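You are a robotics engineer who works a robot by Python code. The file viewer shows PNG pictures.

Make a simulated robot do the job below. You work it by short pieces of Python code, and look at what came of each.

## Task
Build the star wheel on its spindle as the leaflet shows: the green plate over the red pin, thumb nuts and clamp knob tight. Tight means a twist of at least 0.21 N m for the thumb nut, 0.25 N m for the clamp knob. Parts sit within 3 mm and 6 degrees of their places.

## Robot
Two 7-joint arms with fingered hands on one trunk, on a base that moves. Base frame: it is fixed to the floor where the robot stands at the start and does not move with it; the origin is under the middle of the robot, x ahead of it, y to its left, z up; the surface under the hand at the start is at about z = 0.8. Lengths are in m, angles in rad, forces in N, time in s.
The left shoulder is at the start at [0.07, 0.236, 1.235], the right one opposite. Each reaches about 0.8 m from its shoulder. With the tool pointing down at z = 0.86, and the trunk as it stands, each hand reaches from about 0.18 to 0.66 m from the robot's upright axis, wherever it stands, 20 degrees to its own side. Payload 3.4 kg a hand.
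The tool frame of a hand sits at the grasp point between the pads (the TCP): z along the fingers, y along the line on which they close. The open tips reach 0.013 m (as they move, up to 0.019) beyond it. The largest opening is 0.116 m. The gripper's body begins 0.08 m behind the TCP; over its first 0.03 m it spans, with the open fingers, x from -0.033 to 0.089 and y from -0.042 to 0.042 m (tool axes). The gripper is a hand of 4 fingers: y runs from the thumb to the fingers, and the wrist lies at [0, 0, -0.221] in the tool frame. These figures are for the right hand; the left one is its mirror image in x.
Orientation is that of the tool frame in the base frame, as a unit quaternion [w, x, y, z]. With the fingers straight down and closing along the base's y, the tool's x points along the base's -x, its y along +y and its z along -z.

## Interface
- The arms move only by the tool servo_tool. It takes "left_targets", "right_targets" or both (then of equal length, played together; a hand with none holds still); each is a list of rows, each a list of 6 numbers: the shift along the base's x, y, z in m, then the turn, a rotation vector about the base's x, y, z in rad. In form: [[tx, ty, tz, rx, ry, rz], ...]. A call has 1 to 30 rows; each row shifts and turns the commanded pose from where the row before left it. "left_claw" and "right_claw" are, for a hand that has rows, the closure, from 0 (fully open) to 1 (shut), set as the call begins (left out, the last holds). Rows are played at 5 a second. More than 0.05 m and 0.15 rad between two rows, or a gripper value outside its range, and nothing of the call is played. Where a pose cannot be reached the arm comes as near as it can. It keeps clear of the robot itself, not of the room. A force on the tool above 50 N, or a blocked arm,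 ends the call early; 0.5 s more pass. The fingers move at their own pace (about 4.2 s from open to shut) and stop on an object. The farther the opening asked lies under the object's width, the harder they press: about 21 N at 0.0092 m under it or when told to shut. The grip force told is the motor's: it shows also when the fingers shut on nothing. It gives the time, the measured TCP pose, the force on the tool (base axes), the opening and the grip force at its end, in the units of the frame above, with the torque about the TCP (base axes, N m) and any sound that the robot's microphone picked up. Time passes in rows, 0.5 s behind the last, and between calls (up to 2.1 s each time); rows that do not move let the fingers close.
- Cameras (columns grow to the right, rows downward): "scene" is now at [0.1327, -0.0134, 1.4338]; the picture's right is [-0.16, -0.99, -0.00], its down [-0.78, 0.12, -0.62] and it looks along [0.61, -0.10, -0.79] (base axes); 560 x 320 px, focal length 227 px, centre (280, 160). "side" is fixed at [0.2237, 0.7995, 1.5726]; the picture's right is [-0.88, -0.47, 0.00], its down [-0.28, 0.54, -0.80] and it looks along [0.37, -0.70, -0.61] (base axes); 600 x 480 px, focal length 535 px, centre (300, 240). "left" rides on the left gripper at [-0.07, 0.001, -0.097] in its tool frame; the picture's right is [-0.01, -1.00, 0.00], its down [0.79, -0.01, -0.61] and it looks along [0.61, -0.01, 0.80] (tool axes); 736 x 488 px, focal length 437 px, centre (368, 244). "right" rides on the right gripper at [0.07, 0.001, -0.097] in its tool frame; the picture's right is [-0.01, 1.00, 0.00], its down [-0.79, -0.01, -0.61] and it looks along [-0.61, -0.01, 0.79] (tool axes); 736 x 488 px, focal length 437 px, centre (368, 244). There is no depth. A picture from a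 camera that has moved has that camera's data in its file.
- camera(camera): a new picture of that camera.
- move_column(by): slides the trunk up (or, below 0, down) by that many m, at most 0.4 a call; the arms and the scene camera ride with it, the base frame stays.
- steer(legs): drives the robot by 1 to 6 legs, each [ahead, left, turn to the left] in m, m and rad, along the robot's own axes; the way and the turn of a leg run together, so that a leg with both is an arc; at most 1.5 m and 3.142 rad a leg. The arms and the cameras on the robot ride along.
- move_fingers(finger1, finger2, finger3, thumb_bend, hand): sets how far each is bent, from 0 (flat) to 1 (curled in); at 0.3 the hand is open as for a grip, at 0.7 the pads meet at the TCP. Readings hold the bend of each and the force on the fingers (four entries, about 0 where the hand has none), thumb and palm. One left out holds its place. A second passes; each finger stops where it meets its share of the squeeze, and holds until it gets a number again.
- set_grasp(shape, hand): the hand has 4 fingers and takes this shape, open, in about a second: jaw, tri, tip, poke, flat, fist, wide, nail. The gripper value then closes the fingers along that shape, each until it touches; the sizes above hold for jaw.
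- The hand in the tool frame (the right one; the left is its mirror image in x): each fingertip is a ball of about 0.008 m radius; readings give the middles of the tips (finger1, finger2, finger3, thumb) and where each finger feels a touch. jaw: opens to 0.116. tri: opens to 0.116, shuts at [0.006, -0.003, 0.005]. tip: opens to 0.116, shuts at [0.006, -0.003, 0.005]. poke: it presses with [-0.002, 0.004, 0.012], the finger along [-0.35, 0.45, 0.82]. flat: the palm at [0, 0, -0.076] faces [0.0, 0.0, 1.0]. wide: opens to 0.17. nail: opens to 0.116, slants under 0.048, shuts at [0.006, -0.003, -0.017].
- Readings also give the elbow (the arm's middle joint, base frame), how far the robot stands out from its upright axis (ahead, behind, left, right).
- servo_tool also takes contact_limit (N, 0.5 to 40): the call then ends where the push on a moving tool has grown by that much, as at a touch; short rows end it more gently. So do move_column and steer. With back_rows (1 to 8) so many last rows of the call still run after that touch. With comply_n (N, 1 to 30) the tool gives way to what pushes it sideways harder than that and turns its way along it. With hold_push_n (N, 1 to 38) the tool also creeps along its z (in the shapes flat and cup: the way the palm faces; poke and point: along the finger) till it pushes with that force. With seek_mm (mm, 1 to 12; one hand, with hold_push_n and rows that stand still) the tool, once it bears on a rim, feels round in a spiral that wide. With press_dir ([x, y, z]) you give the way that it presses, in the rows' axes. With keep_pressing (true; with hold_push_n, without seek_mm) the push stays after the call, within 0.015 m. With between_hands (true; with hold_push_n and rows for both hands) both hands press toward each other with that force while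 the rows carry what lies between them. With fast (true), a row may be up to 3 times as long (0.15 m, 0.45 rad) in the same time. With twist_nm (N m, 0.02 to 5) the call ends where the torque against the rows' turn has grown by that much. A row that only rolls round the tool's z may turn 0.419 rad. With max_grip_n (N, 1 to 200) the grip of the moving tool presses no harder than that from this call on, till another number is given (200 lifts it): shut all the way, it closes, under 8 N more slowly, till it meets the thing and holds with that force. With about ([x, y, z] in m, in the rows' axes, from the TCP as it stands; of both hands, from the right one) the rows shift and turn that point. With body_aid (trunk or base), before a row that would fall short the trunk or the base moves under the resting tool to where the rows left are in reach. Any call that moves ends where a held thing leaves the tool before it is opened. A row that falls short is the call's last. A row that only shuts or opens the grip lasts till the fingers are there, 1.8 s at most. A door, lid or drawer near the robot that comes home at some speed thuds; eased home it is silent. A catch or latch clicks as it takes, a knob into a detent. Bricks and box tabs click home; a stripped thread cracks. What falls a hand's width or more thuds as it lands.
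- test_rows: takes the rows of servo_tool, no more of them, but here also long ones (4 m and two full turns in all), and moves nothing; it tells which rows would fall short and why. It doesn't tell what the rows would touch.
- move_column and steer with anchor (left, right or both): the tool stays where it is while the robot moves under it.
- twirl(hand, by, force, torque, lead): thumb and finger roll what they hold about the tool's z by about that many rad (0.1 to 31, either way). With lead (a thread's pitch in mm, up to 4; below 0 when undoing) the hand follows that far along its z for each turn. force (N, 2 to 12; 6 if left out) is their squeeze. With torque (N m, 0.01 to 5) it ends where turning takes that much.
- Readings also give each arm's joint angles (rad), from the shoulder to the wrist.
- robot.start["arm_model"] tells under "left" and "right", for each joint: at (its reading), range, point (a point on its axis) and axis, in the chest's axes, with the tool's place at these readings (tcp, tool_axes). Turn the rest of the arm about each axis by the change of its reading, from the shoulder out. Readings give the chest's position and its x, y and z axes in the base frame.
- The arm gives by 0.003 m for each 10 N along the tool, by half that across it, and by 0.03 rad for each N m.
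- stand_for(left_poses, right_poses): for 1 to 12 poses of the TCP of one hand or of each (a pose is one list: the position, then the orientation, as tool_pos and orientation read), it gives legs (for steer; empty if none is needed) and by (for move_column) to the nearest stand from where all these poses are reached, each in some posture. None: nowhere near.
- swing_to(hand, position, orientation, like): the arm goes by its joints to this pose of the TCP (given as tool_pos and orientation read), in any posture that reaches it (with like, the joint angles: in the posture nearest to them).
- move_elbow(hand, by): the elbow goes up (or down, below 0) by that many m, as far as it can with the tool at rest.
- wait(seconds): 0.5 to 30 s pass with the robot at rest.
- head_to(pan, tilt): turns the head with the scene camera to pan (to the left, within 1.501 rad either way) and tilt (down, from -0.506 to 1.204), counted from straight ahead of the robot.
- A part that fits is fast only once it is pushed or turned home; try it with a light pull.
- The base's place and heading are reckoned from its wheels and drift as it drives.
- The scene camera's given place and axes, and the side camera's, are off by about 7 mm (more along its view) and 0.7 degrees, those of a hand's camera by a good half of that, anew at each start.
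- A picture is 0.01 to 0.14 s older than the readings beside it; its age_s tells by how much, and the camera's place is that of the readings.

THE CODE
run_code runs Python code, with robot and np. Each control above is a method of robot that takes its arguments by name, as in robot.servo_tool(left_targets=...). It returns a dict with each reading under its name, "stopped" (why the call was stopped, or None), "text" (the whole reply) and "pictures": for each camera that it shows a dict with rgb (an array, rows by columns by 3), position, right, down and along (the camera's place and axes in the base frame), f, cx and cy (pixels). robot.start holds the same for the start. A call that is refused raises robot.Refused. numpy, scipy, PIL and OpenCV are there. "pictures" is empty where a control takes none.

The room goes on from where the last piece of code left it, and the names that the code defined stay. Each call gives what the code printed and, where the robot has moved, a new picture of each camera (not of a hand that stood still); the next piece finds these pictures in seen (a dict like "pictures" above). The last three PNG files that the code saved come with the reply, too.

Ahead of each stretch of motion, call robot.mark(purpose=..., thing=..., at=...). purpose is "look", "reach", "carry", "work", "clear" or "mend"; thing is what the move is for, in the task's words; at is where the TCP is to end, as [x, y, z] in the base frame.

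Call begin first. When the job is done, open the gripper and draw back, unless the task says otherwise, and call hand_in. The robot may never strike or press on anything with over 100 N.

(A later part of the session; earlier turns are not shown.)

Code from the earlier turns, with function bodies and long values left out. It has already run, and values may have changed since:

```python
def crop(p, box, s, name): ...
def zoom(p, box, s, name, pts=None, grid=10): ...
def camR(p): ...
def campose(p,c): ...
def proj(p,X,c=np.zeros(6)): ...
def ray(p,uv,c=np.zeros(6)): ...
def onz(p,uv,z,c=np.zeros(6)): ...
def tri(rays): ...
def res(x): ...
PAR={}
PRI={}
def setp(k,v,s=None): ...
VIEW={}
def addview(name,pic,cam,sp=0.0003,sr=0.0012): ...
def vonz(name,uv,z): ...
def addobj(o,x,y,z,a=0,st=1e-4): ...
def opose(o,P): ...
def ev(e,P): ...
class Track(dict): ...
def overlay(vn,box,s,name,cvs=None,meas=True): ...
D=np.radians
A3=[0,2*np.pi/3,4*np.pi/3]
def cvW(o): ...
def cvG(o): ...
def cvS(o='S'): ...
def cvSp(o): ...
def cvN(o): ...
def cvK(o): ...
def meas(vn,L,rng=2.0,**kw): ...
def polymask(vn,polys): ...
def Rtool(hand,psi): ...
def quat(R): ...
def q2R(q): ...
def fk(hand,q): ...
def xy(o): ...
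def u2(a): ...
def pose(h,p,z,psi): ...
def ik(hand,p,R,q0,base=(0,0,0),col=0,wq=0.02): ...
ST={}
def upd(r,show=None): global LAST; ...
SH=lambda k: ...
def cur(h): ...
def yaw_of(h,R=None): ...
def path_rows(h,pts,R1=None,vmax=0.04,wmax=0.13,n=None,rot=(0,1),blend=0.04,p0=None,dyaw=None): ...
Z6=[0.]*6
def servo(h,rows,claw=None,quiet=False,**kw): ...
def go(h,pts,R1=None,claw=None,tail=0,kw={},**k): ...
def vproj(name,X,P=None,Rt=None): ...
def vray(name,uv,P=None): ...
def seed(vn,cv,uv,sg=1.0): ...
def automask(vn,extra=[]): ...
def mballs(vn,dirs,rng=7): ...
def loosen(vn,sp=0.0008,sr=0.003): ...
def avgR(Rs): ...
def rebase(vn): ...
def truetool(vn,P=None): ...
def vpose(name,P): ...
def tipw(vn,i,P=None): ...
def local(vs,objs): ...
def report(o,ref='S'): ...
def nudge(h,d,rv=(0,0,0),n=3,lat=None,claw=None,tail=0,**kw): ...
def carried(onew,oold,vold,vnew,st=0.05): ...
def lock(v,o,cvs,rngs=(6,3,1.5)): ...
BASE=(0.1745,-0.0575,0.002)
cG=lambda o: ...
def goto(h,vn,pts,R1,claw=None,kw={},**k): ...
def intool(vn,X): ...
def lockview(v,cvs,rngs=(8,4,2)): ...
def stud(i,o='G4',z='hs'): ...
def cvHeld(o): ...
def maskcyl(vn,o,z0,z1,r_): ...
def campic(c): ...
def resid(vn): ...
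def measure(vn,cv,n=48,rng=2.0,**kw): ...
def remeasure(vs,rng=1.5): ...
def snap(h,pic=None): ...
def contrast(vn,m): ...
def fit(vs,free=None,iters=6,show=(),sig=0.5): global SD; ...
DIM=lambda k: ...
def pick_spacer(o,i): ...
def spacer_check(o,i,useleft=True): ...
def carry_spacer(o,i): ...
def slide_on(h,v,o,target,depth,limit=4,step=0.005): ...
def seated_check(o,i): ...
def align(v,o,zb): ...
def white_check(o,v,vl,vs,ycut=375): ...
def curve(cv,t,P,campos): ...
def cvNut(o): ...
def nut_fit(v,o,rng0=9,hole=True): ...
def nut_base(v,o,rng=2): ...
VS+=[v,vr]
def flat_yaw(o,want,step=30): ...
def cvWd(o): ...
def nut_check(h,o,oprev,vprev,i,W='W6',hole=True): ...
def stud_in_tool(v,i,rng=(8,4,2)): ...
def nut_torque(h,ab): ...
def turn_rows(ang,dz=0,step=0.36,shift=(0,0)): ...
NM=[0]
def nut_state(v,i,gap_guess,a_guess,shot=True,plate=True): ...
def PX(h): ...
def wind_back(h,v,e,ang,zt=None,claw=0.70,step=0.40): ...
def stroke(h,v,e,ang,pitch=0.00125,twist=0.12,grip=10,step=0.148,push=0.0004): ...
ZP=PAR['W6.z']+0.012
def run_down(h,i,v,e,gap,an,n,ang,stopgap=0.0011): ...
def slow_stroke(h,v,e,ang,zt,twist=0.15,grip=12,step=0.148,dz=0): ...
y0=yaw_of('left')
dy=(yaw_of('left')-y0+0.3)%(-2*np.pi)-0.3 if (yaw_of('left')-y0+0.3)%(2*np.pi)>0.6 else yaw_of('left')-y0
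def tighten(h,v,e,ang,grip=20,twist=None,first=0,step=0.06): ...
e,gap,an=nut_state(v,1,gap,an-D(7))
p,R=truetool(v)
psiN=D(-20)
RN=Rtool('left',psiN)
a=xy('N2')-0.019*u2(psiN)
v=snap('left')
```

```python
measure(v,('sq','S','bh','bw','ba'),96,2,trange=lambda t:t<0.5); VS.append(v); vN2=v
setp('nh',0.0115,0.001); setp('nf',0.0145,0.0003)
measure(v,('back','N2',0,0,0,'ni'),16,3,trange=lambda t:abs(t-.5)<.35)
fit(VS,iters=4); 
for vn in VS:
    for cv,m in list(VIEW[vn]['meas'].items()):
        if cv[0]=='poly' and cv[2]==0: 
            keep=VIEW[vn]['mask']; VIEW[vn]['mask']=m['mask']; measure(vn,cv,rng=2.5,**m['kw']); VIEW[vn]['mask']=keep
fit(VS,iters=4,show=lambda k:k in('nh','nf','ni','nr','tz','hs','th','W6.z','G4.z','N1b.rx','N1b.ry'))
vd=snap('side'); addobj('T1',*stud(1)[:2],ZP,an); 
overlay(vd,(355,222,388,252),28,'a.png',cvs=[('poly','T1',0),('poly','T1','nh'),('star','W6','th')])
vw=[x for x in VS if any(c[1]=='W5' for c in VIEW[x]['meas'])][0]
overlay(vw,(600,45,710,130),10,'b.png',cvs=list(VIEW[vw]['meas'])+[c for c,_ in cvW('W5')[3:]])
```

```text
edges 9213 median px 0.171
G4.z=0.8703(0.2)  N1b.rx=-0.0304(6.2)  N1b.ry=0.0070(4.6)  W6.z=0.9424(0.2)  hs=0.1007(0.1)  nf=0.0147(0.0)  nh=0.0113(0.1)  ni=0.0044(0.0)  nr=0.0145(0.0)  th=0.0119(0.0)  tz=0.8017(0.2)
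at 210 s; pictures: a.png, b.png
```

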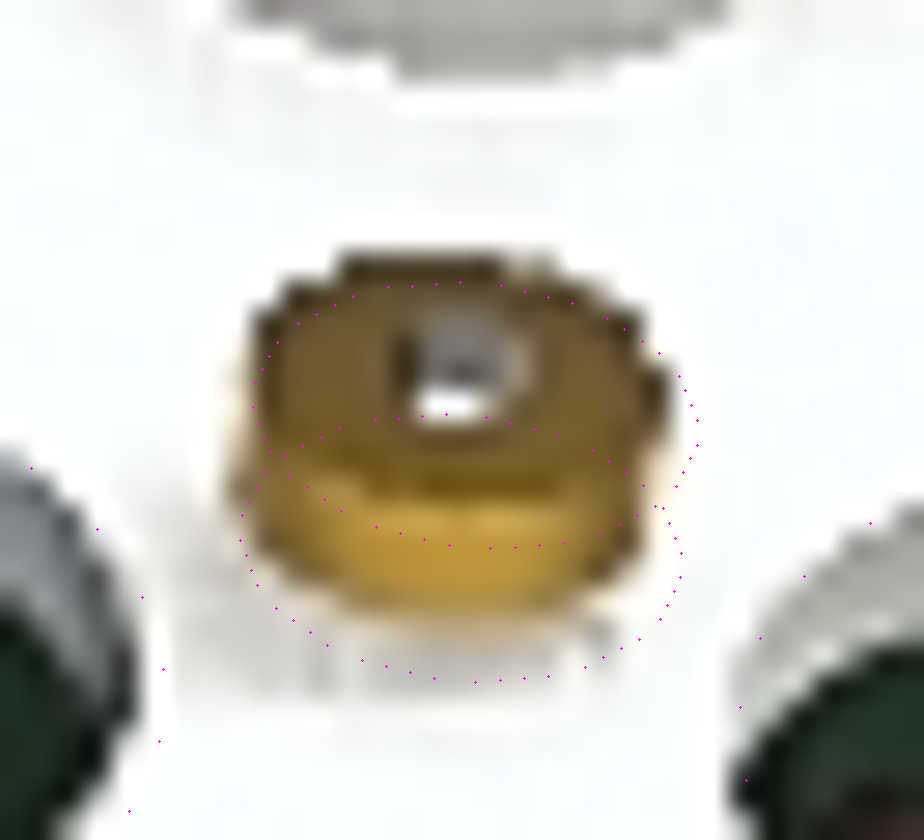

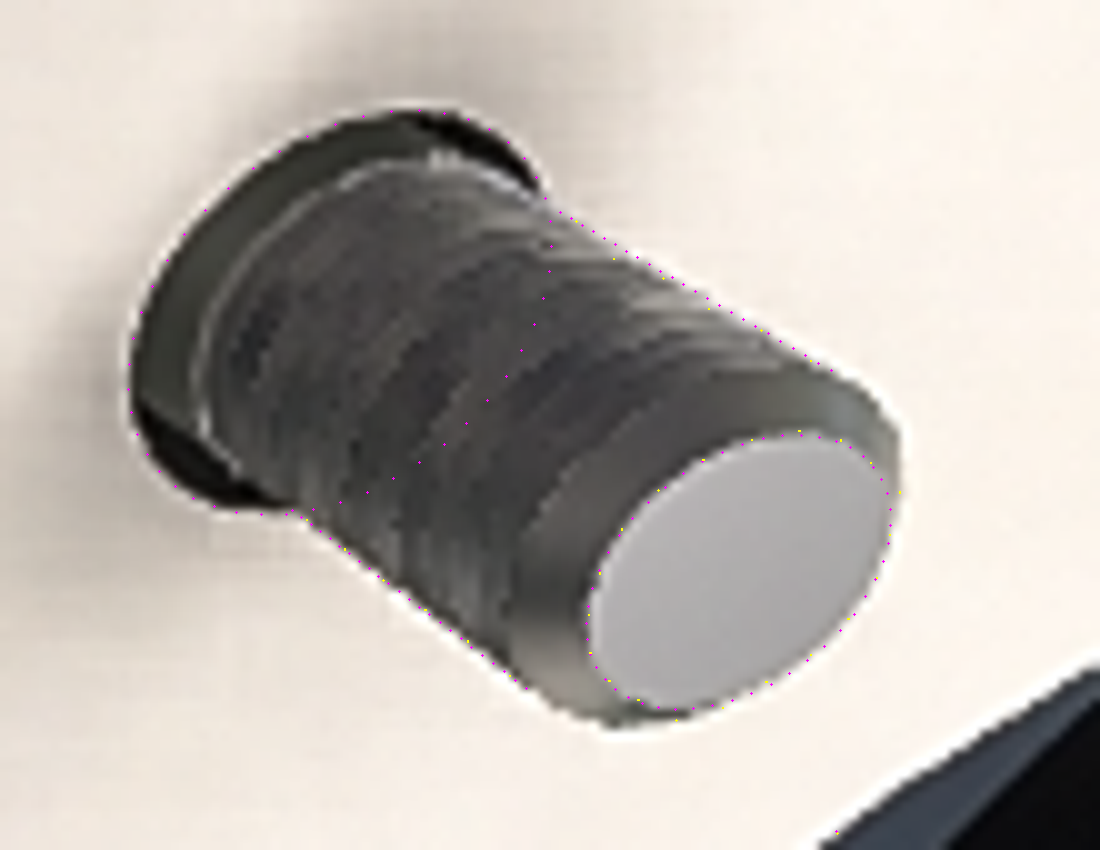

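```python
setp('nh',0.0113,0.00005); setp('nf',0.01466,0.00005)
v=vN2; psiN=flat_yaw('N2',D(-20)); RN=Rtool('left',psiN); a=xy('N2')-0.019*u2(psiN); print(np.degrees(psiN))
r=goto('left',v,[[*a,0.835],[*a,PAR['tz']+0.0140]],RN,vmax=0.014,rot=(0,0.7))
def grip_nut(h,o):
    v=snap(h); lockview(v,cvNut(o)[:1],(8,4,1.5)); nut_base(v,o); fit([v],local([v],[]))
    e=intool(v,np.r_[xy(o),PAR['tz']+0.008]); print(e,truetool(v)[0],truetool(v)[1][:,2])
    d=truetool(v)[1]@np.array([e[0]-PX(h)[0],e[1],0]); assert np.linalg.norm(d)<0.004
    r=servo(h,[[d[0],d[1],np.clip(PAR['tz']+0.0135-truetool(v)[0][2],-0.002,0.002),0,0,0]]+[Z6]*7,1.0,max_grip_n=10); print(ST[h+'_fingertips'])
    v=snap(h); addobj(o+'a',*xy(o),PAR['tz'],PAR[o+'.a'],st=0.03); lock(v,o+'a',cvNut(o+'a'),(8,4,1.5)); nut_base(v,o+'a'); fit([v],local([],[o+'a'])); R_,T=opose(o+'a',PAR); print(T,intool(v,T),R_[:,2]); return v,intool(v,T)
v,eN=grip_nut('left','N2')
for ps in(150,140,-60,-130): print(ps,ik('left',stud(2)-Rtool('left',D(ps))@eN,Rtool('left',D(ps)),np.r_[ST['left_joint angles'][:6],D(ps+20)],BASE))
```

```text
-26.520182815558098
t 211.4 stop: None | pos [0.7124, -0.0093, 0.8157] q [-0.001, 0.231, 0.973, 0.003] F [0.3, 0.5, 0.0] T [-0.01, 0.0, -0.03] w 0.041 g 0.1 ff [0.0, 0.1, 0.0, 0.0, 0.0, 0.0] q [1.292, 0.127, -1.791, 0.942, -1.66, 1.206, -1.176]
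  >> ["left joints allow a turn about the tool's z of: [1.745, -4.189]"]
[-0.0189 -0.0013  0.0054] [ 0.7138 -0.0095  0.8152] [ 0.0003  0.0058 -1.    ]
t 213.5 stop: None | pos [0.7126, -0.009, 0.8153] q [0.0, 0.231, 0.973, 0.003] F [0.7, 0.2, 0.3] T [0.0, 0.07, 0.0] w 0.0165 g 10.0 ff [7.0, 0.0, 0.0, 0.0, 7.0, 0.0] q [1.292, 0.129, -1.792, 0.948, -1.662, 1.204, -1.171]
  >> ['left_mean force: [0.26, 0.09, -0.05]', 'right_mean force: [0.03, -0.03, 0.06]', "left joints allow a turn about the tool's z of: [1.745, -4.189]"]
[[-0.0194, 0.0203, 0.0037], [0.0191, 0.0057, 0.0048], [0.0183, -0.0062, 0.004], [-0.0192, -0.0207, 0.0044]]
[ 0.7297 -0.018   0.8022] [-0.019  -0.0001  0.0133] [ 0.0282 -0.0136  0.9995]
150 (array([ 1.5767,  0.0914, -1.6696,  1.9119, -1.5958,  1.4763,  2.8664]), np.float64(7.003440931127213e-07), np.float64(1.107920569843552e-05))
140 (array([ 1.5759,  0.0806, -1.6689,  1.9072, -1.5959,  1.477 ,  2.698 ]), np.float64(6.956962241434078e-07), np.float64(1.0997727464043343e-05))
-60 (array([ 1.5822,  0.1667, -1.6776,  2.0721, -1.609 ,  1.4733, -0.7135]), np.float64(8.216279377046362e-07), np.float64(1.4253829858978397e-05))
-130 (array([ 1.5831,  0.1761, -1.6767,  2.0084, -1.6015,  1.4718, -2.0087]), np.float64(7.800087638031893e-07), np.float64(1.2936721610621798e-05))
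at 214 s; pictures: scene, left, side
```

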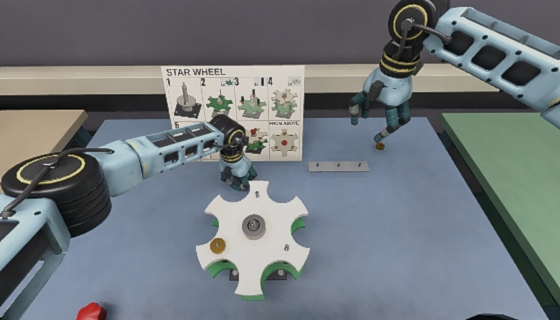

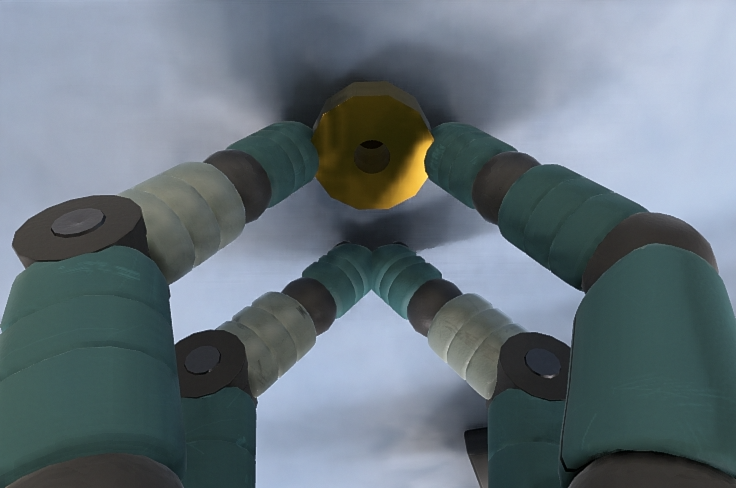

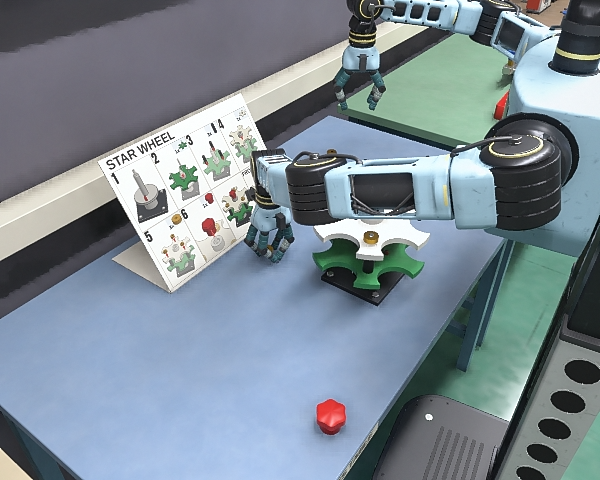

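```python
p,R=truetool(v); RN=Rtool('left',D(145)); b=stud(2)-RN@eN
robot.mark(purpose='carry',thing='thumb nut',at=[b[0],b[1],0.974])
rows=path_rows('left',[[p[0],p[1],1.024],[b[0],b[1],1.024],[b[0],b[1],b[2]+0.004]],RN@R.T@cur('left')[1],p0=p,vmax=0.035,wmax=0.149,blend=[0.07,0.018])
rows=np.array(path_rows('left',[[p[0],p[1],1.024],[b[0],b[1],1.024],[b[0],b[1],b[2]+0.004]],RN@R.T@cur('left')[1],p0=p,n=24,blend=[0.07,0.018]))
rv=rows[:,3:].sum(0); w_=np.ones(24); w_[0]=0; w_[1]=.5; w_[-1]=.4; rows[:,3:]=np.outer(w_/w_.sum(),rv); print(rv,robot.test_rows(left_targets=rows.tolist())['text'].split('\n')[0])
r=servo('left',rows)
def nut_check(h,o,oprev,vprev,i,W='W6',hole=True):
    v=snap(h); carried(o,oprev,vprev,v,st=0.03); lock(v,o,cvNut(o)[:2 if hole else 1],(6,3,1.5)); nut_base(v,o,3); fit([v],local([],[o]))
    maskcyl(v,o,0,0.012,0.0165); lockview(v,cvWd(W)[:1],(8,5,3)); lockview(v,cvWd(W)+[(('circ','S',0,0,'htip','rtop'),24)],(4,2.5,1.5)); fit([v],local([v],[o]))
    R_,T=opose(o,PAR); print('nut foot vs stud tip mm',(T-stud(i))*1000,'axis',R_[:,2],'in tool',intool(v,T),truetool(v)[0],VIEW[v]['tool'][0],'tool z',truetool(v)[1][:,2]); overlay(v,(0,0,736,400),2,'a.png'); return v
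v=nut_check('left','N2b','N2a',v,2); resid(v)
vr=snap('right'); lockview(vr,cvWd('W6')[:2],(3,1.5)); c=vproj(vr,stud(2))[0].astype(int); overlay(vr,(c[0]-40,c[1]-40,c[0]+40,c[1]+30),12,'b.png',cvs=[('poly','N2b',0),('poly','N2b','nh'),('sil','G4','rs',A3[2],'hs-0.016','hs','rst')])
```

```text
[-0.0008 -0.0088  2.9966] every row is in reach
t 218.9 stop: None | pos [0.4676, -0.1256, 0.9882] q [-0.002, 0.954, -0.3, -0.001] F [0.6, 0.0, 0.2] T [0.03, 0.01, 0.05] w 0.0158 g 10.0 ff [8.6, 0.0, 0.1, 0.1, 8.6, 0.0] q [1.696, 0.079, -1.724, 1.93, -1.504, 1.396, 2.796]
  >> ["left joints allow a turn about the tool's z of: [5.76, -0.175]"]
nut foot vs stud tip mm [ 0.1766 -0.6146  3.0212] axis [-0.0348  0.01    0.9993] in tool [-0.0188  0.      0.0138] [ 0.4686 -0.1253  0.988 ] [ 0.4678 -0.1254  0.9886] tool z [ 0.      0.0051 -1.    ]
   ('poly', 'N2b') () 37 mean 0.02 med abs 0.18
   ('circ', 'N2b') ('nh', 'ni') 18 mean 0.08 med abs 0.17
   ('poly', 'N2b') () 18 mean 0.08 med abs 0.17
   ('star', 'W6') () 21 mean 0.1 med abs 0.31
   ('circ', 'W6') ('th+hh', 'rh') 21 mean 0.23 med abs 0.28
   ('circ', 'W6') ('th+hh', 'rb') 30 mean 0.12 med abs 0.2
   ('front', 'W6') ('th', 'rh') 21 mean 0.06 med abs 0.14
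   ('circ', 'S') ('htip', 'rtop') 1 mean 0.0 med abs 0.0
at 219 s; pictures: scene, left, side, a.png, b.png
```

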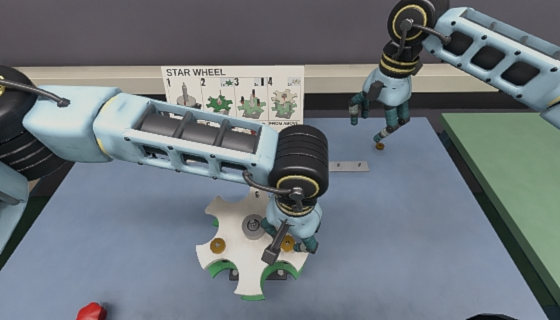

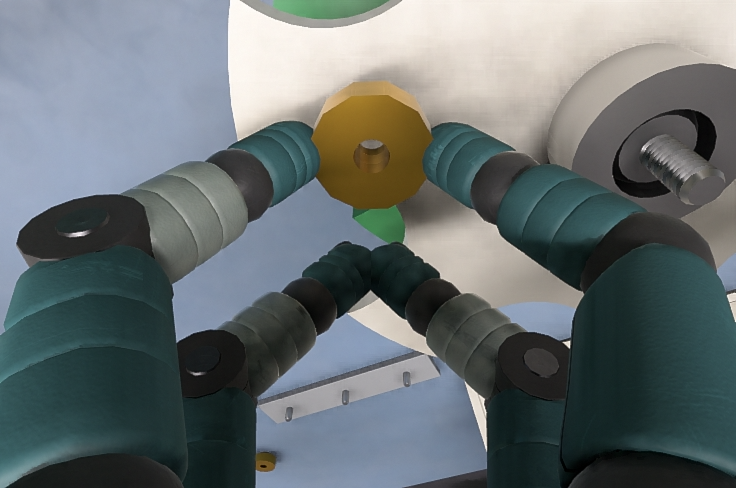

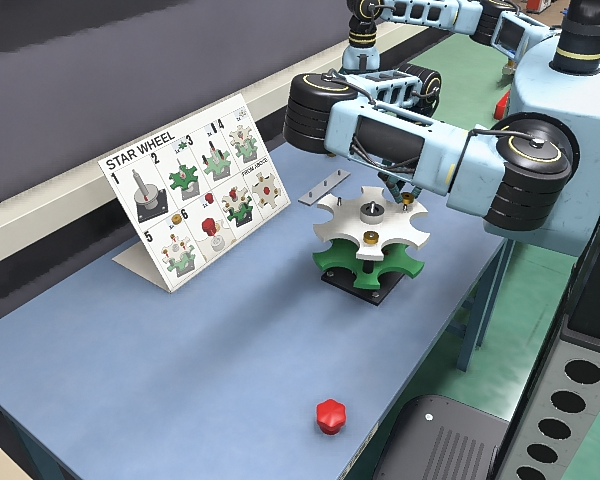

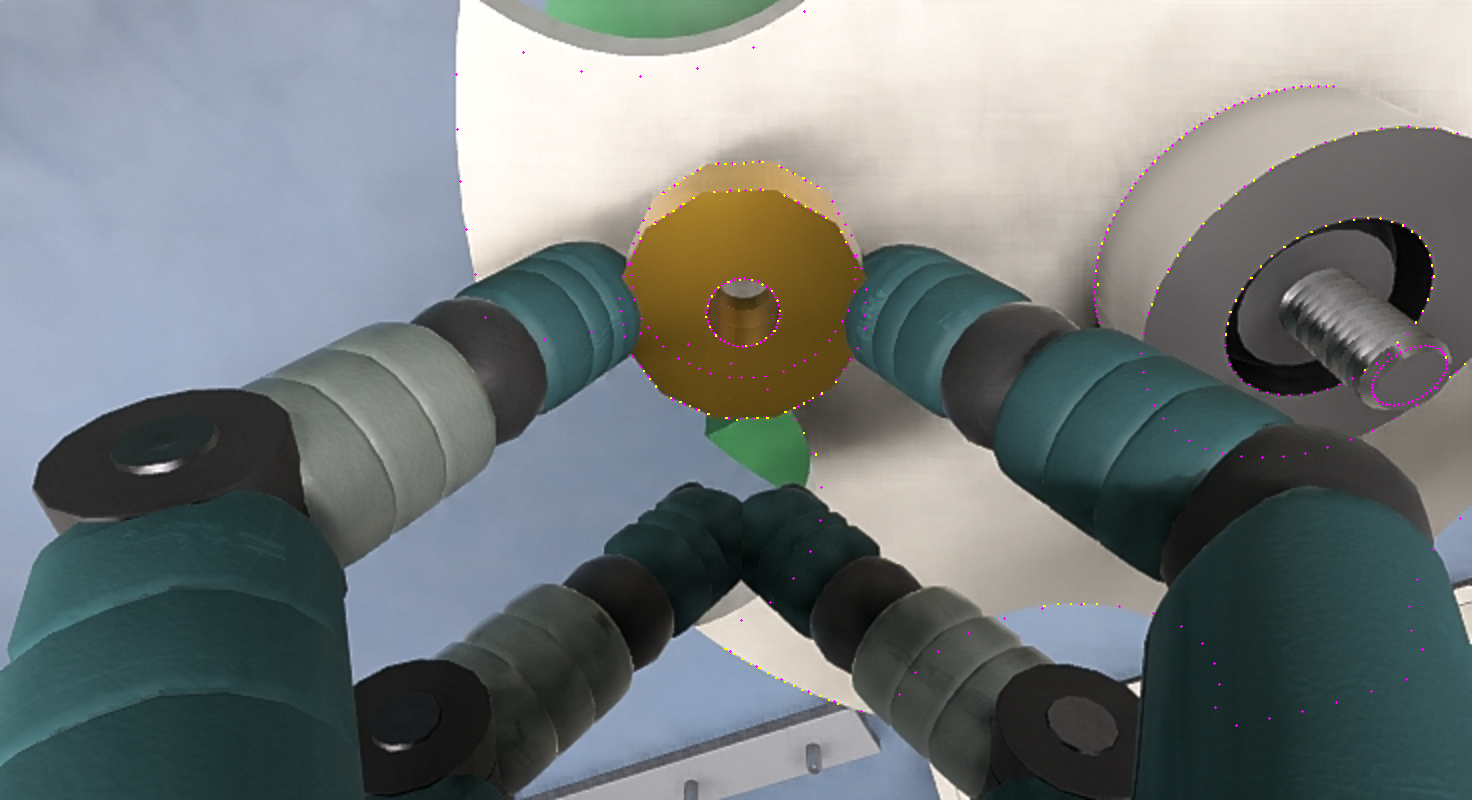

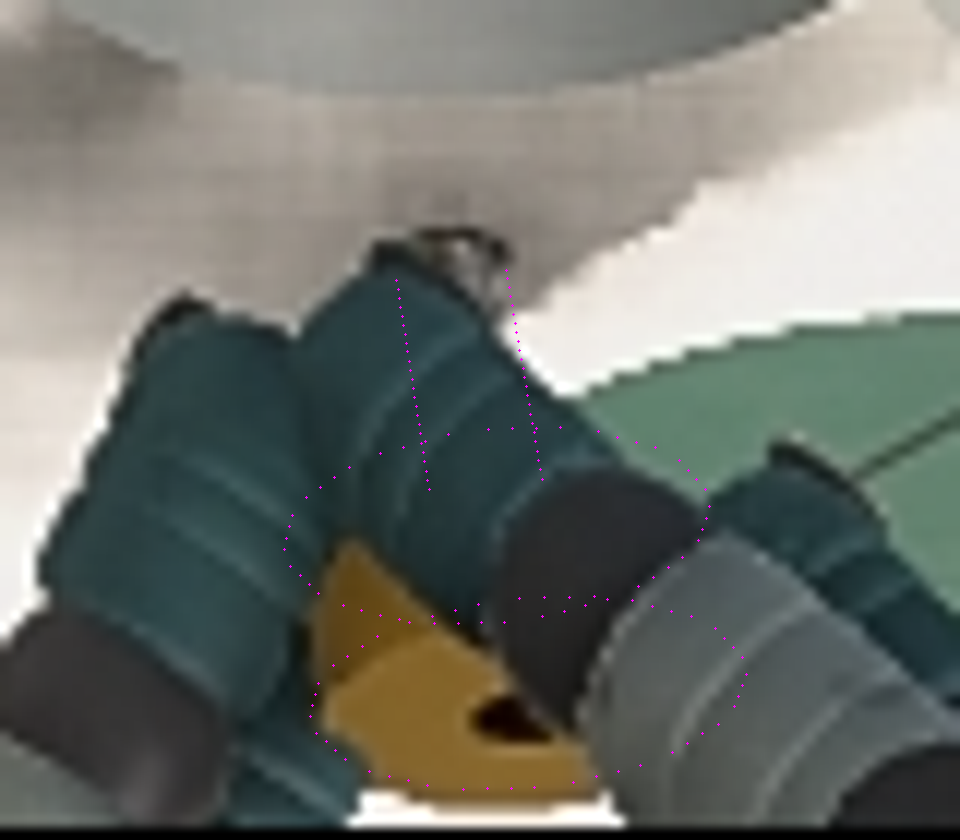

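```python
def clone(o,src,sxy=0.0005,sa=0.03):
    for k,sg in[('x',sxy),('y',sxy),('z',0.0002),('a',sa),('rx',0.001),('ry',0.001)]: setp(f'{o}.{k}',PAR[f'{src}.{k}'],sg)
clone('W7','W6'); clone('G5','G4')
vd=snap('side'); vs=snap('scene')
for x in(v,vr): VIEW[x]['meas']={c:m for c,m in VIEW[x]['meas'].items() if c[1] not in('W6','S')}
for i in range(6): PAR[f'{vr}_{i}']=0; PAR[f'{v}_{i}']=0
PAR['W7.a']-=D(1.2)
polymask(vd,[[(370,150),(380,195),(400,208),(418,205),(440,200),(440,150)]]); automask(vr,[[(425,440),(470,425),(520,450),(520,488),(410,488)]])
L=[v,vr,vd]
for g_ in(6,3,1.5):
    meas(v,cvWd('W7'),g_); measure(v,('circ','S',0,0,'hsh','rsho'),48,g_,trange=None); meas(vr,cvWd('W7')[:2],min(g_,4)); meas(vd,cvWd('W7')[:1],min(g_,2))
    measure(vr,('star','G5','th'),240,min(g_,3),trange=lambda t:(t>4/6)|(t<0.06)); measure(vr,('sq','S','bh','bw','ba'),96,2,trange=lambda t:(t>0.87)|(t<0.1)); measure(vr,('sil','G5','rs',0,'hs-0.015','hs-0.002','rst'),20,min(g_,2.5))
    measure(vd,('star','G5','th'),240,min(g_,2),trange=lambda t:(t>1/6)&(t<3.3/6))
    fit(L,local(L,['W7','G5','N2b']))
report('W7','W6'); report('G5','G4'); print([ (stud(i,'G5')-stud(i))*1000 for i in range(3)]); R_,T=opose('N2b',PAR); print((T-stud(2,'G5'))*1000,truetool(v)[0],VIEW[v]['tool'][0])
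overlay(v,(200,0,736,380),2.8,'a.png'); overlay(vr,(240,260,520,488),5,'b.png'); overlay(v,(345,125,400,180),16,'c.png',cvs=[('circ','G5','rs',A3[2],'hs','rstop'),('circ','N2b',0,0,0,'ni')])
```

```text
W7 bottom [ 0.5008 -0.0527  0.9428] off mm [-0.9873 -0.2782] axis [-0.0006  0.0008  1.    ] turn deg -1.6104870341805622
G5 bottom [ 0.5008 -0.0525  0.8706] off mm [-0.1984 -0.0515] axis [0.0013 0.0008 1.    ] turn deg -1.4079933974300916
[array([-0.529 , -1.9662,  0.2714]), array([1.5485, 0.6243, 0.241 ]), array([-1.7337,  1.1281,  0.2111])]
[ 0.9307 -1.8954  3.1477] [ 0.4676 -0.1254  0.9883] [ 0.4678 -0.1254  0.9886]
at 219 s; pictures: a.png, b.png, c.png
```

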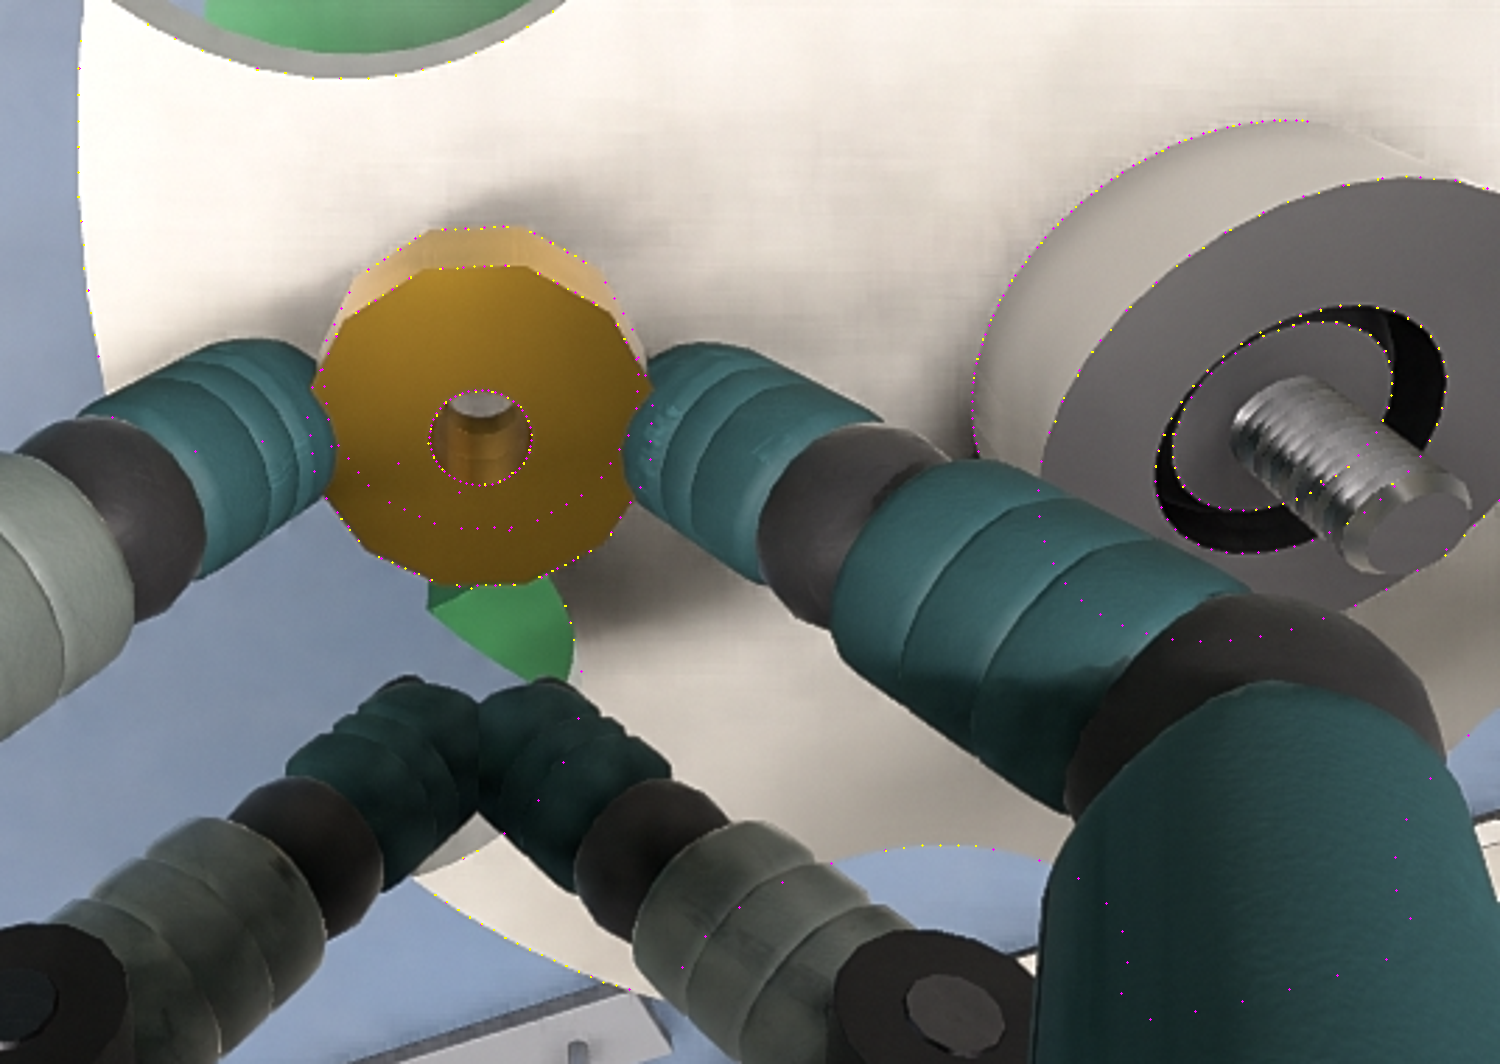

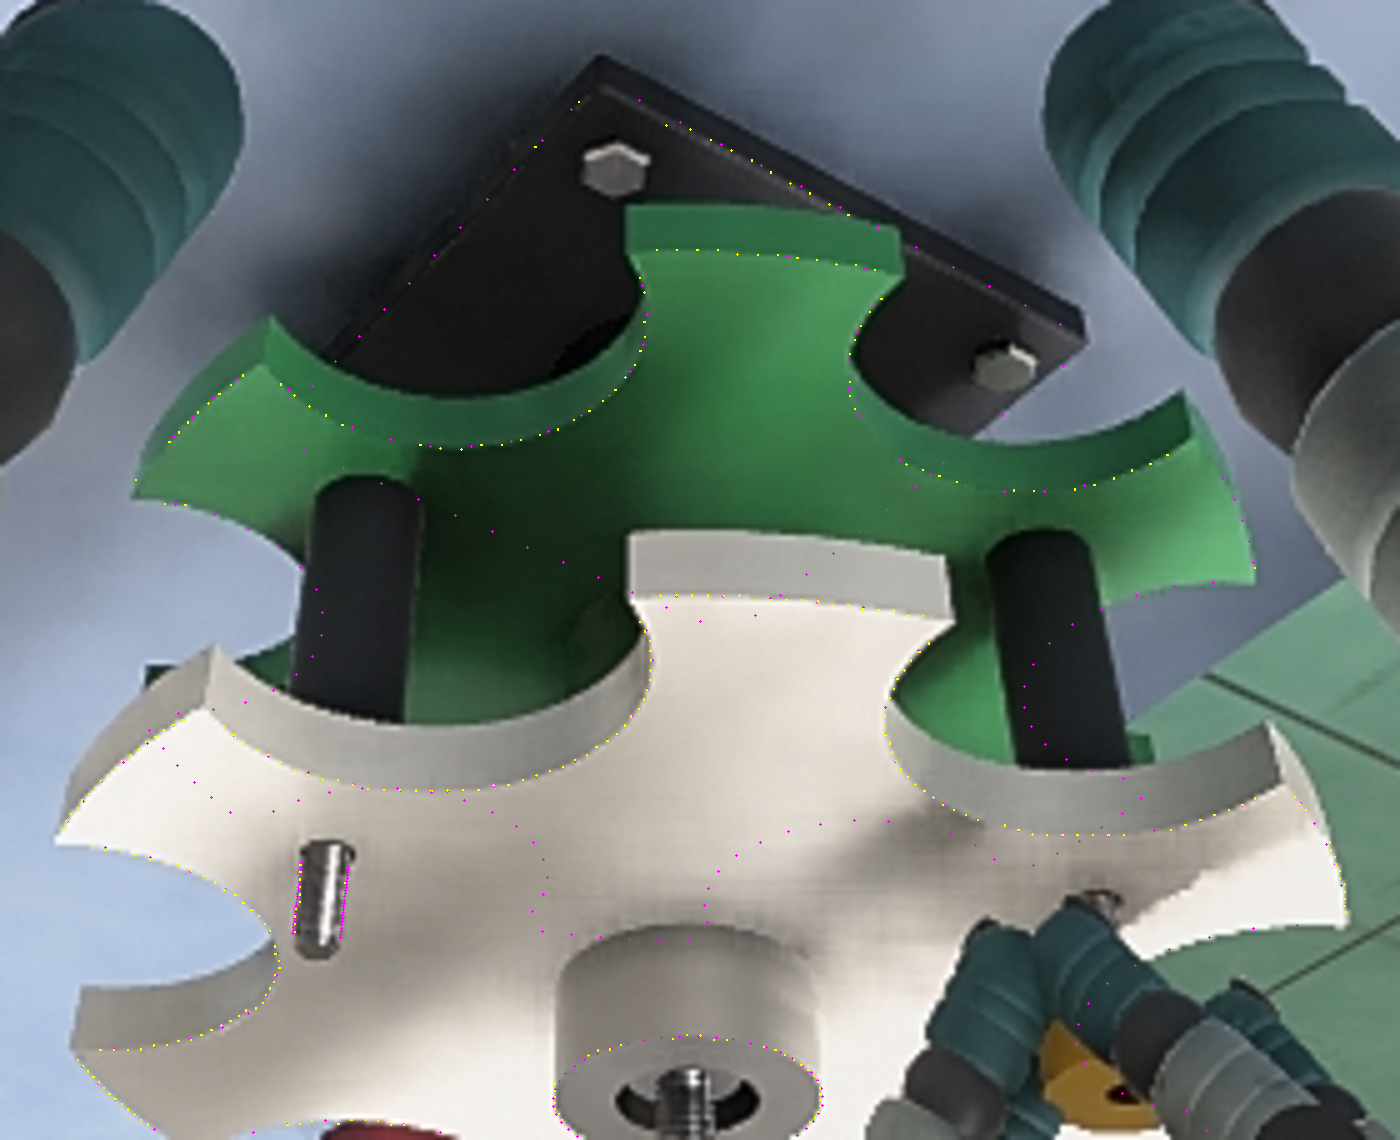

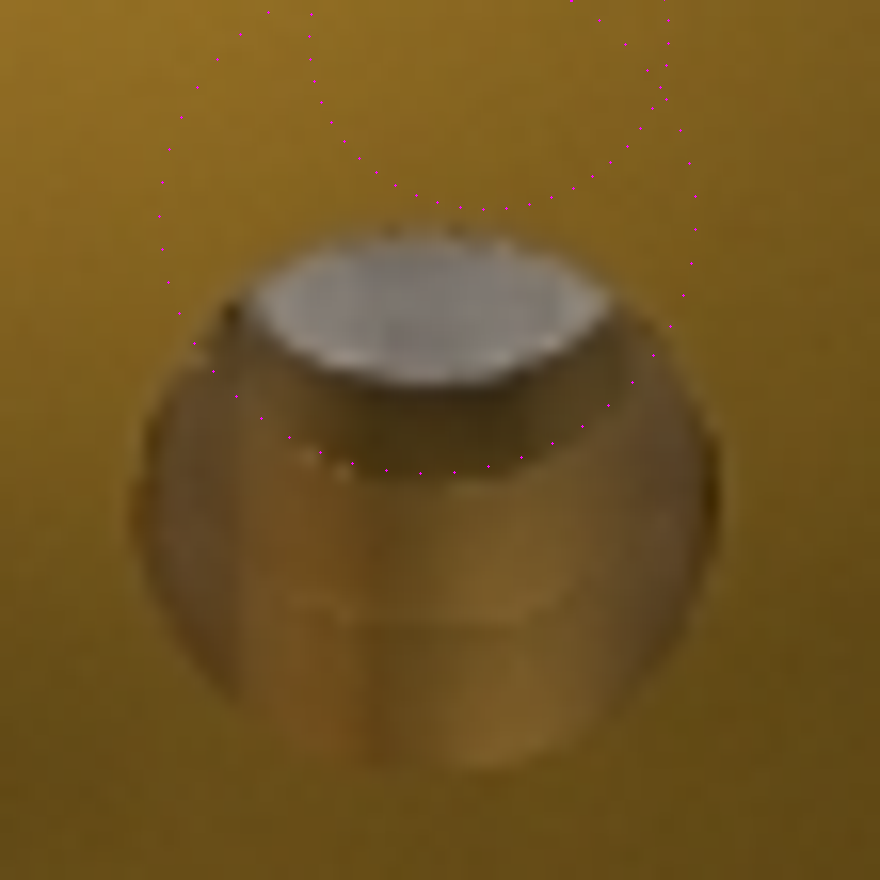

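```python
VS+=L
stud.__defaults__=('G5','hs')
for k in['x','y','z','a','rx','ry']: PAR['W6old.'+k]=PAR['W6.'+k]
WCUR=['W7']
def nut_state(v,i,gap_guess,a_guess,shot=True,plate=True):
    if plate:
        automask(v); addobj('tmp',*stud(i)[:2],0.954); maskcyl(v,'tmp',0,0.018,0.019); lockview(v,cvWd(WCUR[0])[:1],(8,5,3,1.5)); automask(v)
    NM[0]+=1; o=f'M{NM[0]}'; st=stud(i); addobj(o,*st,a_guess); PRI[o+'.z']=(st[2],1e-5); k=f'dz{NM[0]}'; top=0.0033
    setp(k,gap_guess-top,0.003); fr=lambda q:q in(o+'.x',o+'.y',o+'.a',k); m=VIEW[v]['mask']
    for g_ in(9,5,3,1.5):
        VIEW[v]['mask']=m; measure(v,('poly',o,k),96,g_); fit([v],lambda q:fr(q) and (q!=k or g_<4),iters=4)
        if g_<6: VIEW[v]['mask']=None; measure(v,('circ',o,0,0,0,'rstop'),32,min(g_,2.5)); fit([v],fr,iters=4)
    e=intool(v,opose(o,PAR)[1]); gap=PAR[k]+top
    if shot:
        c=vproj(v,opose(o,PAR)[1])[0].astype(int); overlay(v,(c[0]-80,c[1]-85,c[0]+80,c[1]+65),6,'b.png',cvs=[('poly',o,k),('circ',o,0,0,0,'rstop')])
    print('stud tip in tool',e,'left mm',round(gap*1000,2),'nut angle',round(np.degrees(PAR[o+'.a']),1),'hand',round(np.degrees(yaw_of(VIEW[v]['cam'],truetool(v)[1])),1),'tool z',truetool(v)[0][2].round(4),truetool(v)[1][:,2],'axis off',(xy(o)-st[:2])*1000)
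    return e,gap,PAR[o+'.a']
rows=[[-0.0004,0.0015,-0.001,-0.004,0,0]]+[[0,0,-0.0015,0,0,0]]*11
r=servo('left',rows,contact_limit=2.5)
v=snap('left'); e,gap,an=nut_state(v,2,0.0053,PAR['N2b.a'])
```

```text
t 221.9 stop: stopped in row 12 (left hand): the force on the tool changed by as much as was asked; the commanded pose now lies on the row's line, as far along as the tool got | pos [0.4665, -0.1235, 0.9738] q [-0.002, 0.954, -0.301, -0.001] F [-1.2, -0.5, 0.3] T [0.01, 0.0, 0.01] w 0.0157 g 9.6 ff [9.0, 0.0, 0.0, 0.0, 8.4, 0.1] q [1.676, 0.075, -1.754, 1.927, -1.532, 1.374, 2.796]
  >> ["left joints allow a turn about the tool's z of: [5.76, -0.175]", "stopped in row 12 (left hand): the force on the tool changed by as much as was asked; the commanded pose now lies on the row's line, as far along as the tool got"]
stud tip in tool [-0.0198  0.0001  0.0031] left mm 5.07 nut angle 177.7 hand 144.8 tool z 0.9745 [-0.0004  0.0033 -1.    ] axis off [-0.0656 -0.298 ]
at 222 s; pictures: scene, left, side, b.png
```

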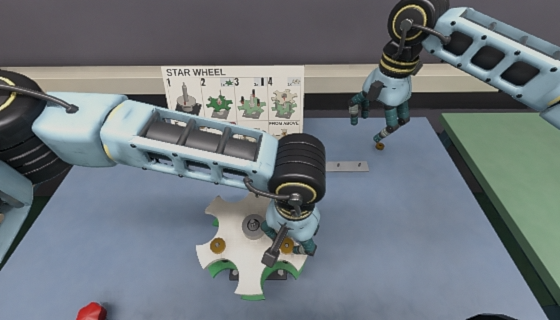

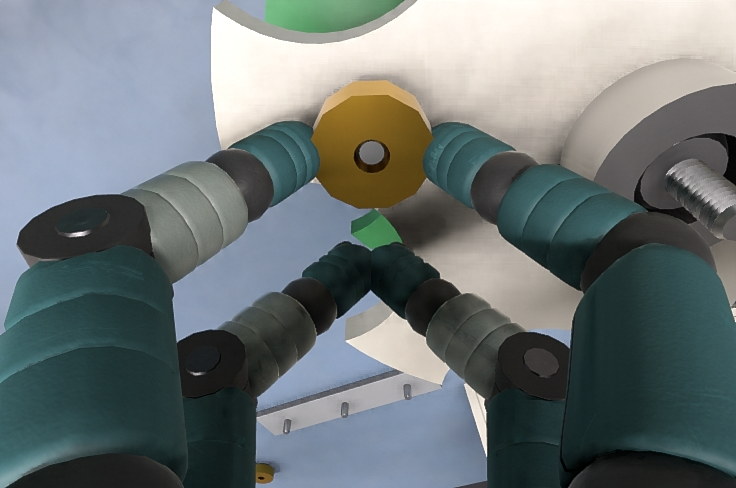

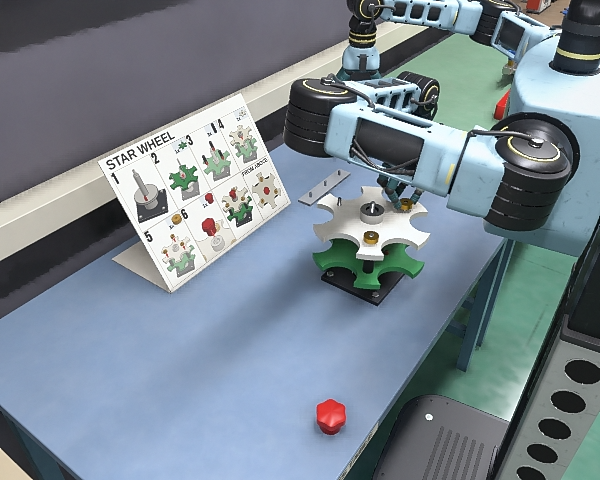

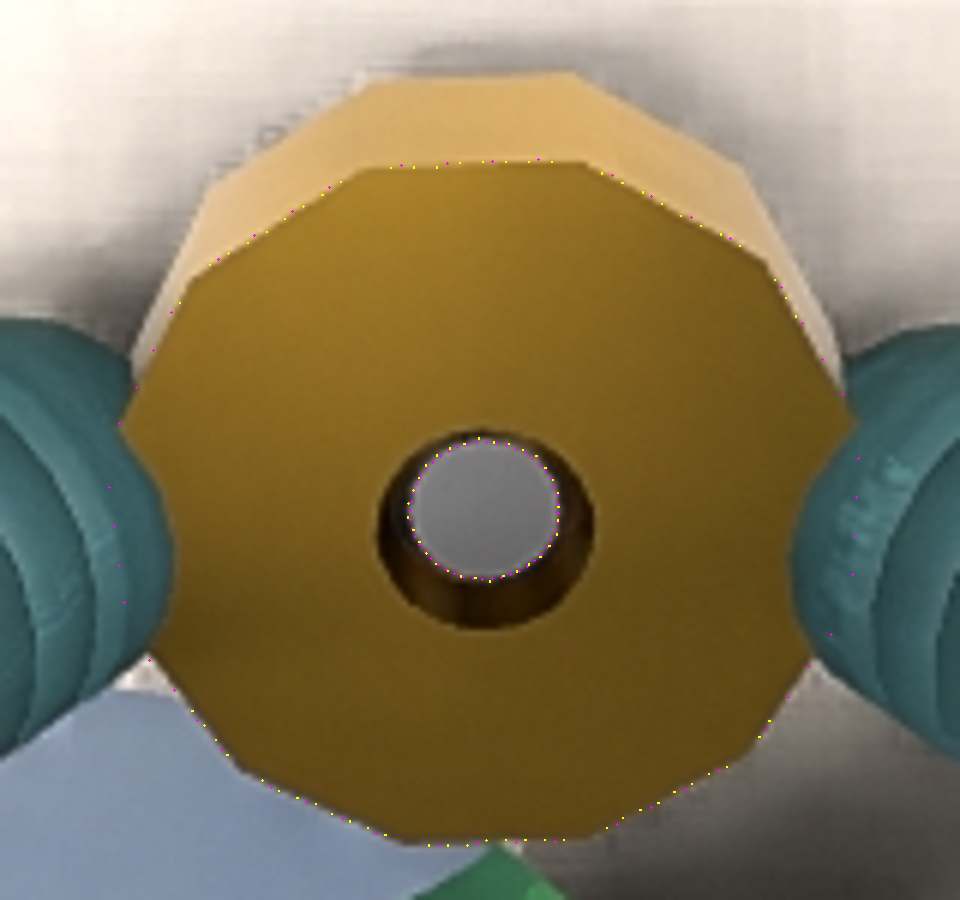

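```python
def run_down(h,i,v,e,gap,an,n,psi_hi,ang):
    for k in range(n):
        back=(psi_hi-yaw_of(h,truetool(v)[1]))%(2*np.pi)
        r=wind_back(h,v,e,back,zt=ZP+max(gap+0.0140,0.0164))
        v=snap(h); e,g2,an=nut_state(v,i,gap,an)
        if r['stopped'] or np.linalg.norm((e-PX(h))[:2])>0.0025: return v,e,gap,an,'open'
        r=stroke(h,v,e,ang,step=0.3,push=0,twist=0.2); gap-=0.00125*ang/2/np.pi
        v=snap(h); e,g2,an=nut_state(v,i,gap,an-ang)
        if r['stopped'] or np.linalg.norm((e-PX(h))[:2])>0.003 or abs(g2-gap)>0.001: return v,e,gap,an,'stopped'
    return v,e,gap,an,'done'
an0=an
robot.mark(purpose='work',thing='thumb nut',at=[float(x) for x in stud(2)[:2]]+[0.969])
ab=truetool(v)[1]@np.array([e[0],e[1],0.005])
r=servo('left',turn_rows(-D(206),-0.0007,0.148),about=[float(x) for x in ab],hold_push_n=2,twist_nm=0.2); gap-=0.0007
v=snap('left'); e,g2,an=nut_state(v,2,gap,an-D(205))
if r['stopped'] is None:
    v,e,gap,an,why=run_down('left',2,v,e,gap,an,3,D(148),D(209)); print(why,np.degrees(an0-an),gap)
```

```text
t 227.8 stop: None | pos [0.4418, -0.0955, 0.9733] q [0.0, 0.507, 0.862, 0.002] F [0.0, -0.5, 2.3] T [-0.01, -0.03, 0.05] w 0.0157 g 10.0 ff [9.2, 0.0, 0.1, 0.0, 9.0, 0.1] q [1.66, 0.162, -1.749, 2.098, -1.581, 1.389, -0.709]
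  >> ["left joints allow a turn about the tool's z of: [2.269, -3.665]"]
stud tip in tool [-0.02   -0.      0.0021] left mm 4.36 nut angle -27.1 hand -61.1 tool z 0.9736 [ 0.0019  0.0038 -1.    ] axis off [-0.3652  0.0346]
t 231.4 stop: None | pos [0.4674, -0.1234, 0.9721] q [0.001, 0.961, -0.275, -0.004] F [0.0, -0.4, -0.6] T [0.0, 0.0, -0.03] w 0.0353 g 0.0 ff [0.1, 0.0, 0.1, 0.0, 0.0, 0.1] q [1.625, 0.087, -1.733, 1.929, -1.571, 1.401, 2.848]
  >> ["left joints allow a turn about the tool's z of: [5.76, -0.175]"]
stud tip in tool [-0.0192 -0.0004  0.0014] left mm 4.32 nut angle -26.7 hand 147.9 tool z 0.9727 [-0.0054 -0.0002 -1.    ] axis off [-0.0527 -0.2676]
t 236.8 stop: None | pos [0.4418, -0.0962, 0.9711] q [0.002, 0.506, 0.862, -0.002] F [0.8, -1.4, 2.0] T [-0.01, -0.01, 0.08] w 0.0165 g 10.0 ff [8.7, 0.0, 0.0, 0.0, 9.2, 0.0] q [1.644, 0.166, -1.754, 2.1, -1.6, 1.382, -0.703]
  >> ["left joints allow a turn about the tool's z of: [2.269, -3.665]"]
   torque at nut 0.08
stud tip in tool [-0.0197  0.0001 -0.0001] left mm 3.68 nut angle -236.4 hand -60.9 tool z 0.9712 [-0.0002 -0.0043 -1.    ] axis off [-0.3539  0.0858]
t 240.3 stop: None | pos [0.4668, -0.1243, 0.9717] q [0.003, 0.961, -0.276, -0.002] F [0.2, 0.4, -0.7] T [-0.02, -0.02, -0.01] w 0.0354 g 0.1 ff [0.0, 0.0, 0.0, 0.0, 0.1, 0.0] q [1.655, 0.087, -1.747, 1.932, -1.55, 1.379, 2.843]
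  >> ["left joints allow a turn about the tool's z of: [5.76, -0.175]"]
stud tip in tool [-0.0198 -0.0004  0.0008] left mm 3.57 nut angle -236.3 hand 147.8 tool z 0.9722 [-0.006  -0.0044 -1.    ] axis off [-0.0324 -0.2614]
t 245.6 stop: None | pos [0.4415, -0.0946, 0.9704] q [-0.002, 0.508, 0.861, 0.0] F [0.9, -1.3, 1.9] T [-0.02, 0.01, 0.05] w 0.0183 g 4.6 ff [5.1, 0.0, 0.1, 0.0, 5.2, 0.1] q [1.653, 0.166, -1.752, 2.098, -1.588, 1.386, -0.712]
  >> ["left joints allow a turn about the tool's z of: [2.269, -3.665]"]
   torque at nut 0.047
stud tip in tool [-0.0204 -0.0003 -0.0005] left mm 2.95 nut angle -436.6 hand -61.1 tool z 0.9709 [-0.0021  0.0017 -1.    ] axis off [-0.395   0.0753]
t 249.2 stop: None | pos [0.4657, -0.1226, 0.9699] q [0.001, 0.962, -0.273, -0.001] F [-0.6, -0.1, -0.6] T [0.02, 0.02, 0.0] w 0.0347 g 0.0 ff [0.1, 0.0, 0.1, 0.1, 0.1, 0.0] q [1.66, 0.089, -1.742, 1.943, -1.546, 1.386, 2.859]
  >> ["left joints allow a turn about the tool's z of: [5.76, -0.175]"]
stud tip in tool [-0.0175 -0.0003 -0.0007] left mm 2.84 nut angle -436.2 hand 148.3 tool z 0.9707 [-0.0013 -0.0016 -1.    ] axis off [-0.0512 -0.2919]
t 254.4 stop: None | pos [0.4429, -0.0976, 0.9685] q [0.001, 0.508, 0.862, 0.001] F [-0.5, -0.7, 0.4] T [-0.01, -0.02, 0.0] w 0.0166 g 9.7 ff [9.8, 0.0, 0.0, 0.0, 10.6, 0.0] q [1.649, 0.157, -1.74, 2.087, -1.585, 1.4, -0.712]
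  >> ["left joints allow a turn about the tool's z of: [2.269, -3.665]"]
   torque at nut 0.015
stud tip in tool [-0.0177 -0.     -0.0018] left mm 2.16 nut angle -645.4 hand -61.0 tool z 0.9696 [ 0.0015  0.0027 -1.    ] axis off [-0.3691  0.0603]
done 823.1517457121546 0.002192576224834452
at 254 s; pictures: scene, left, side, b.png
```

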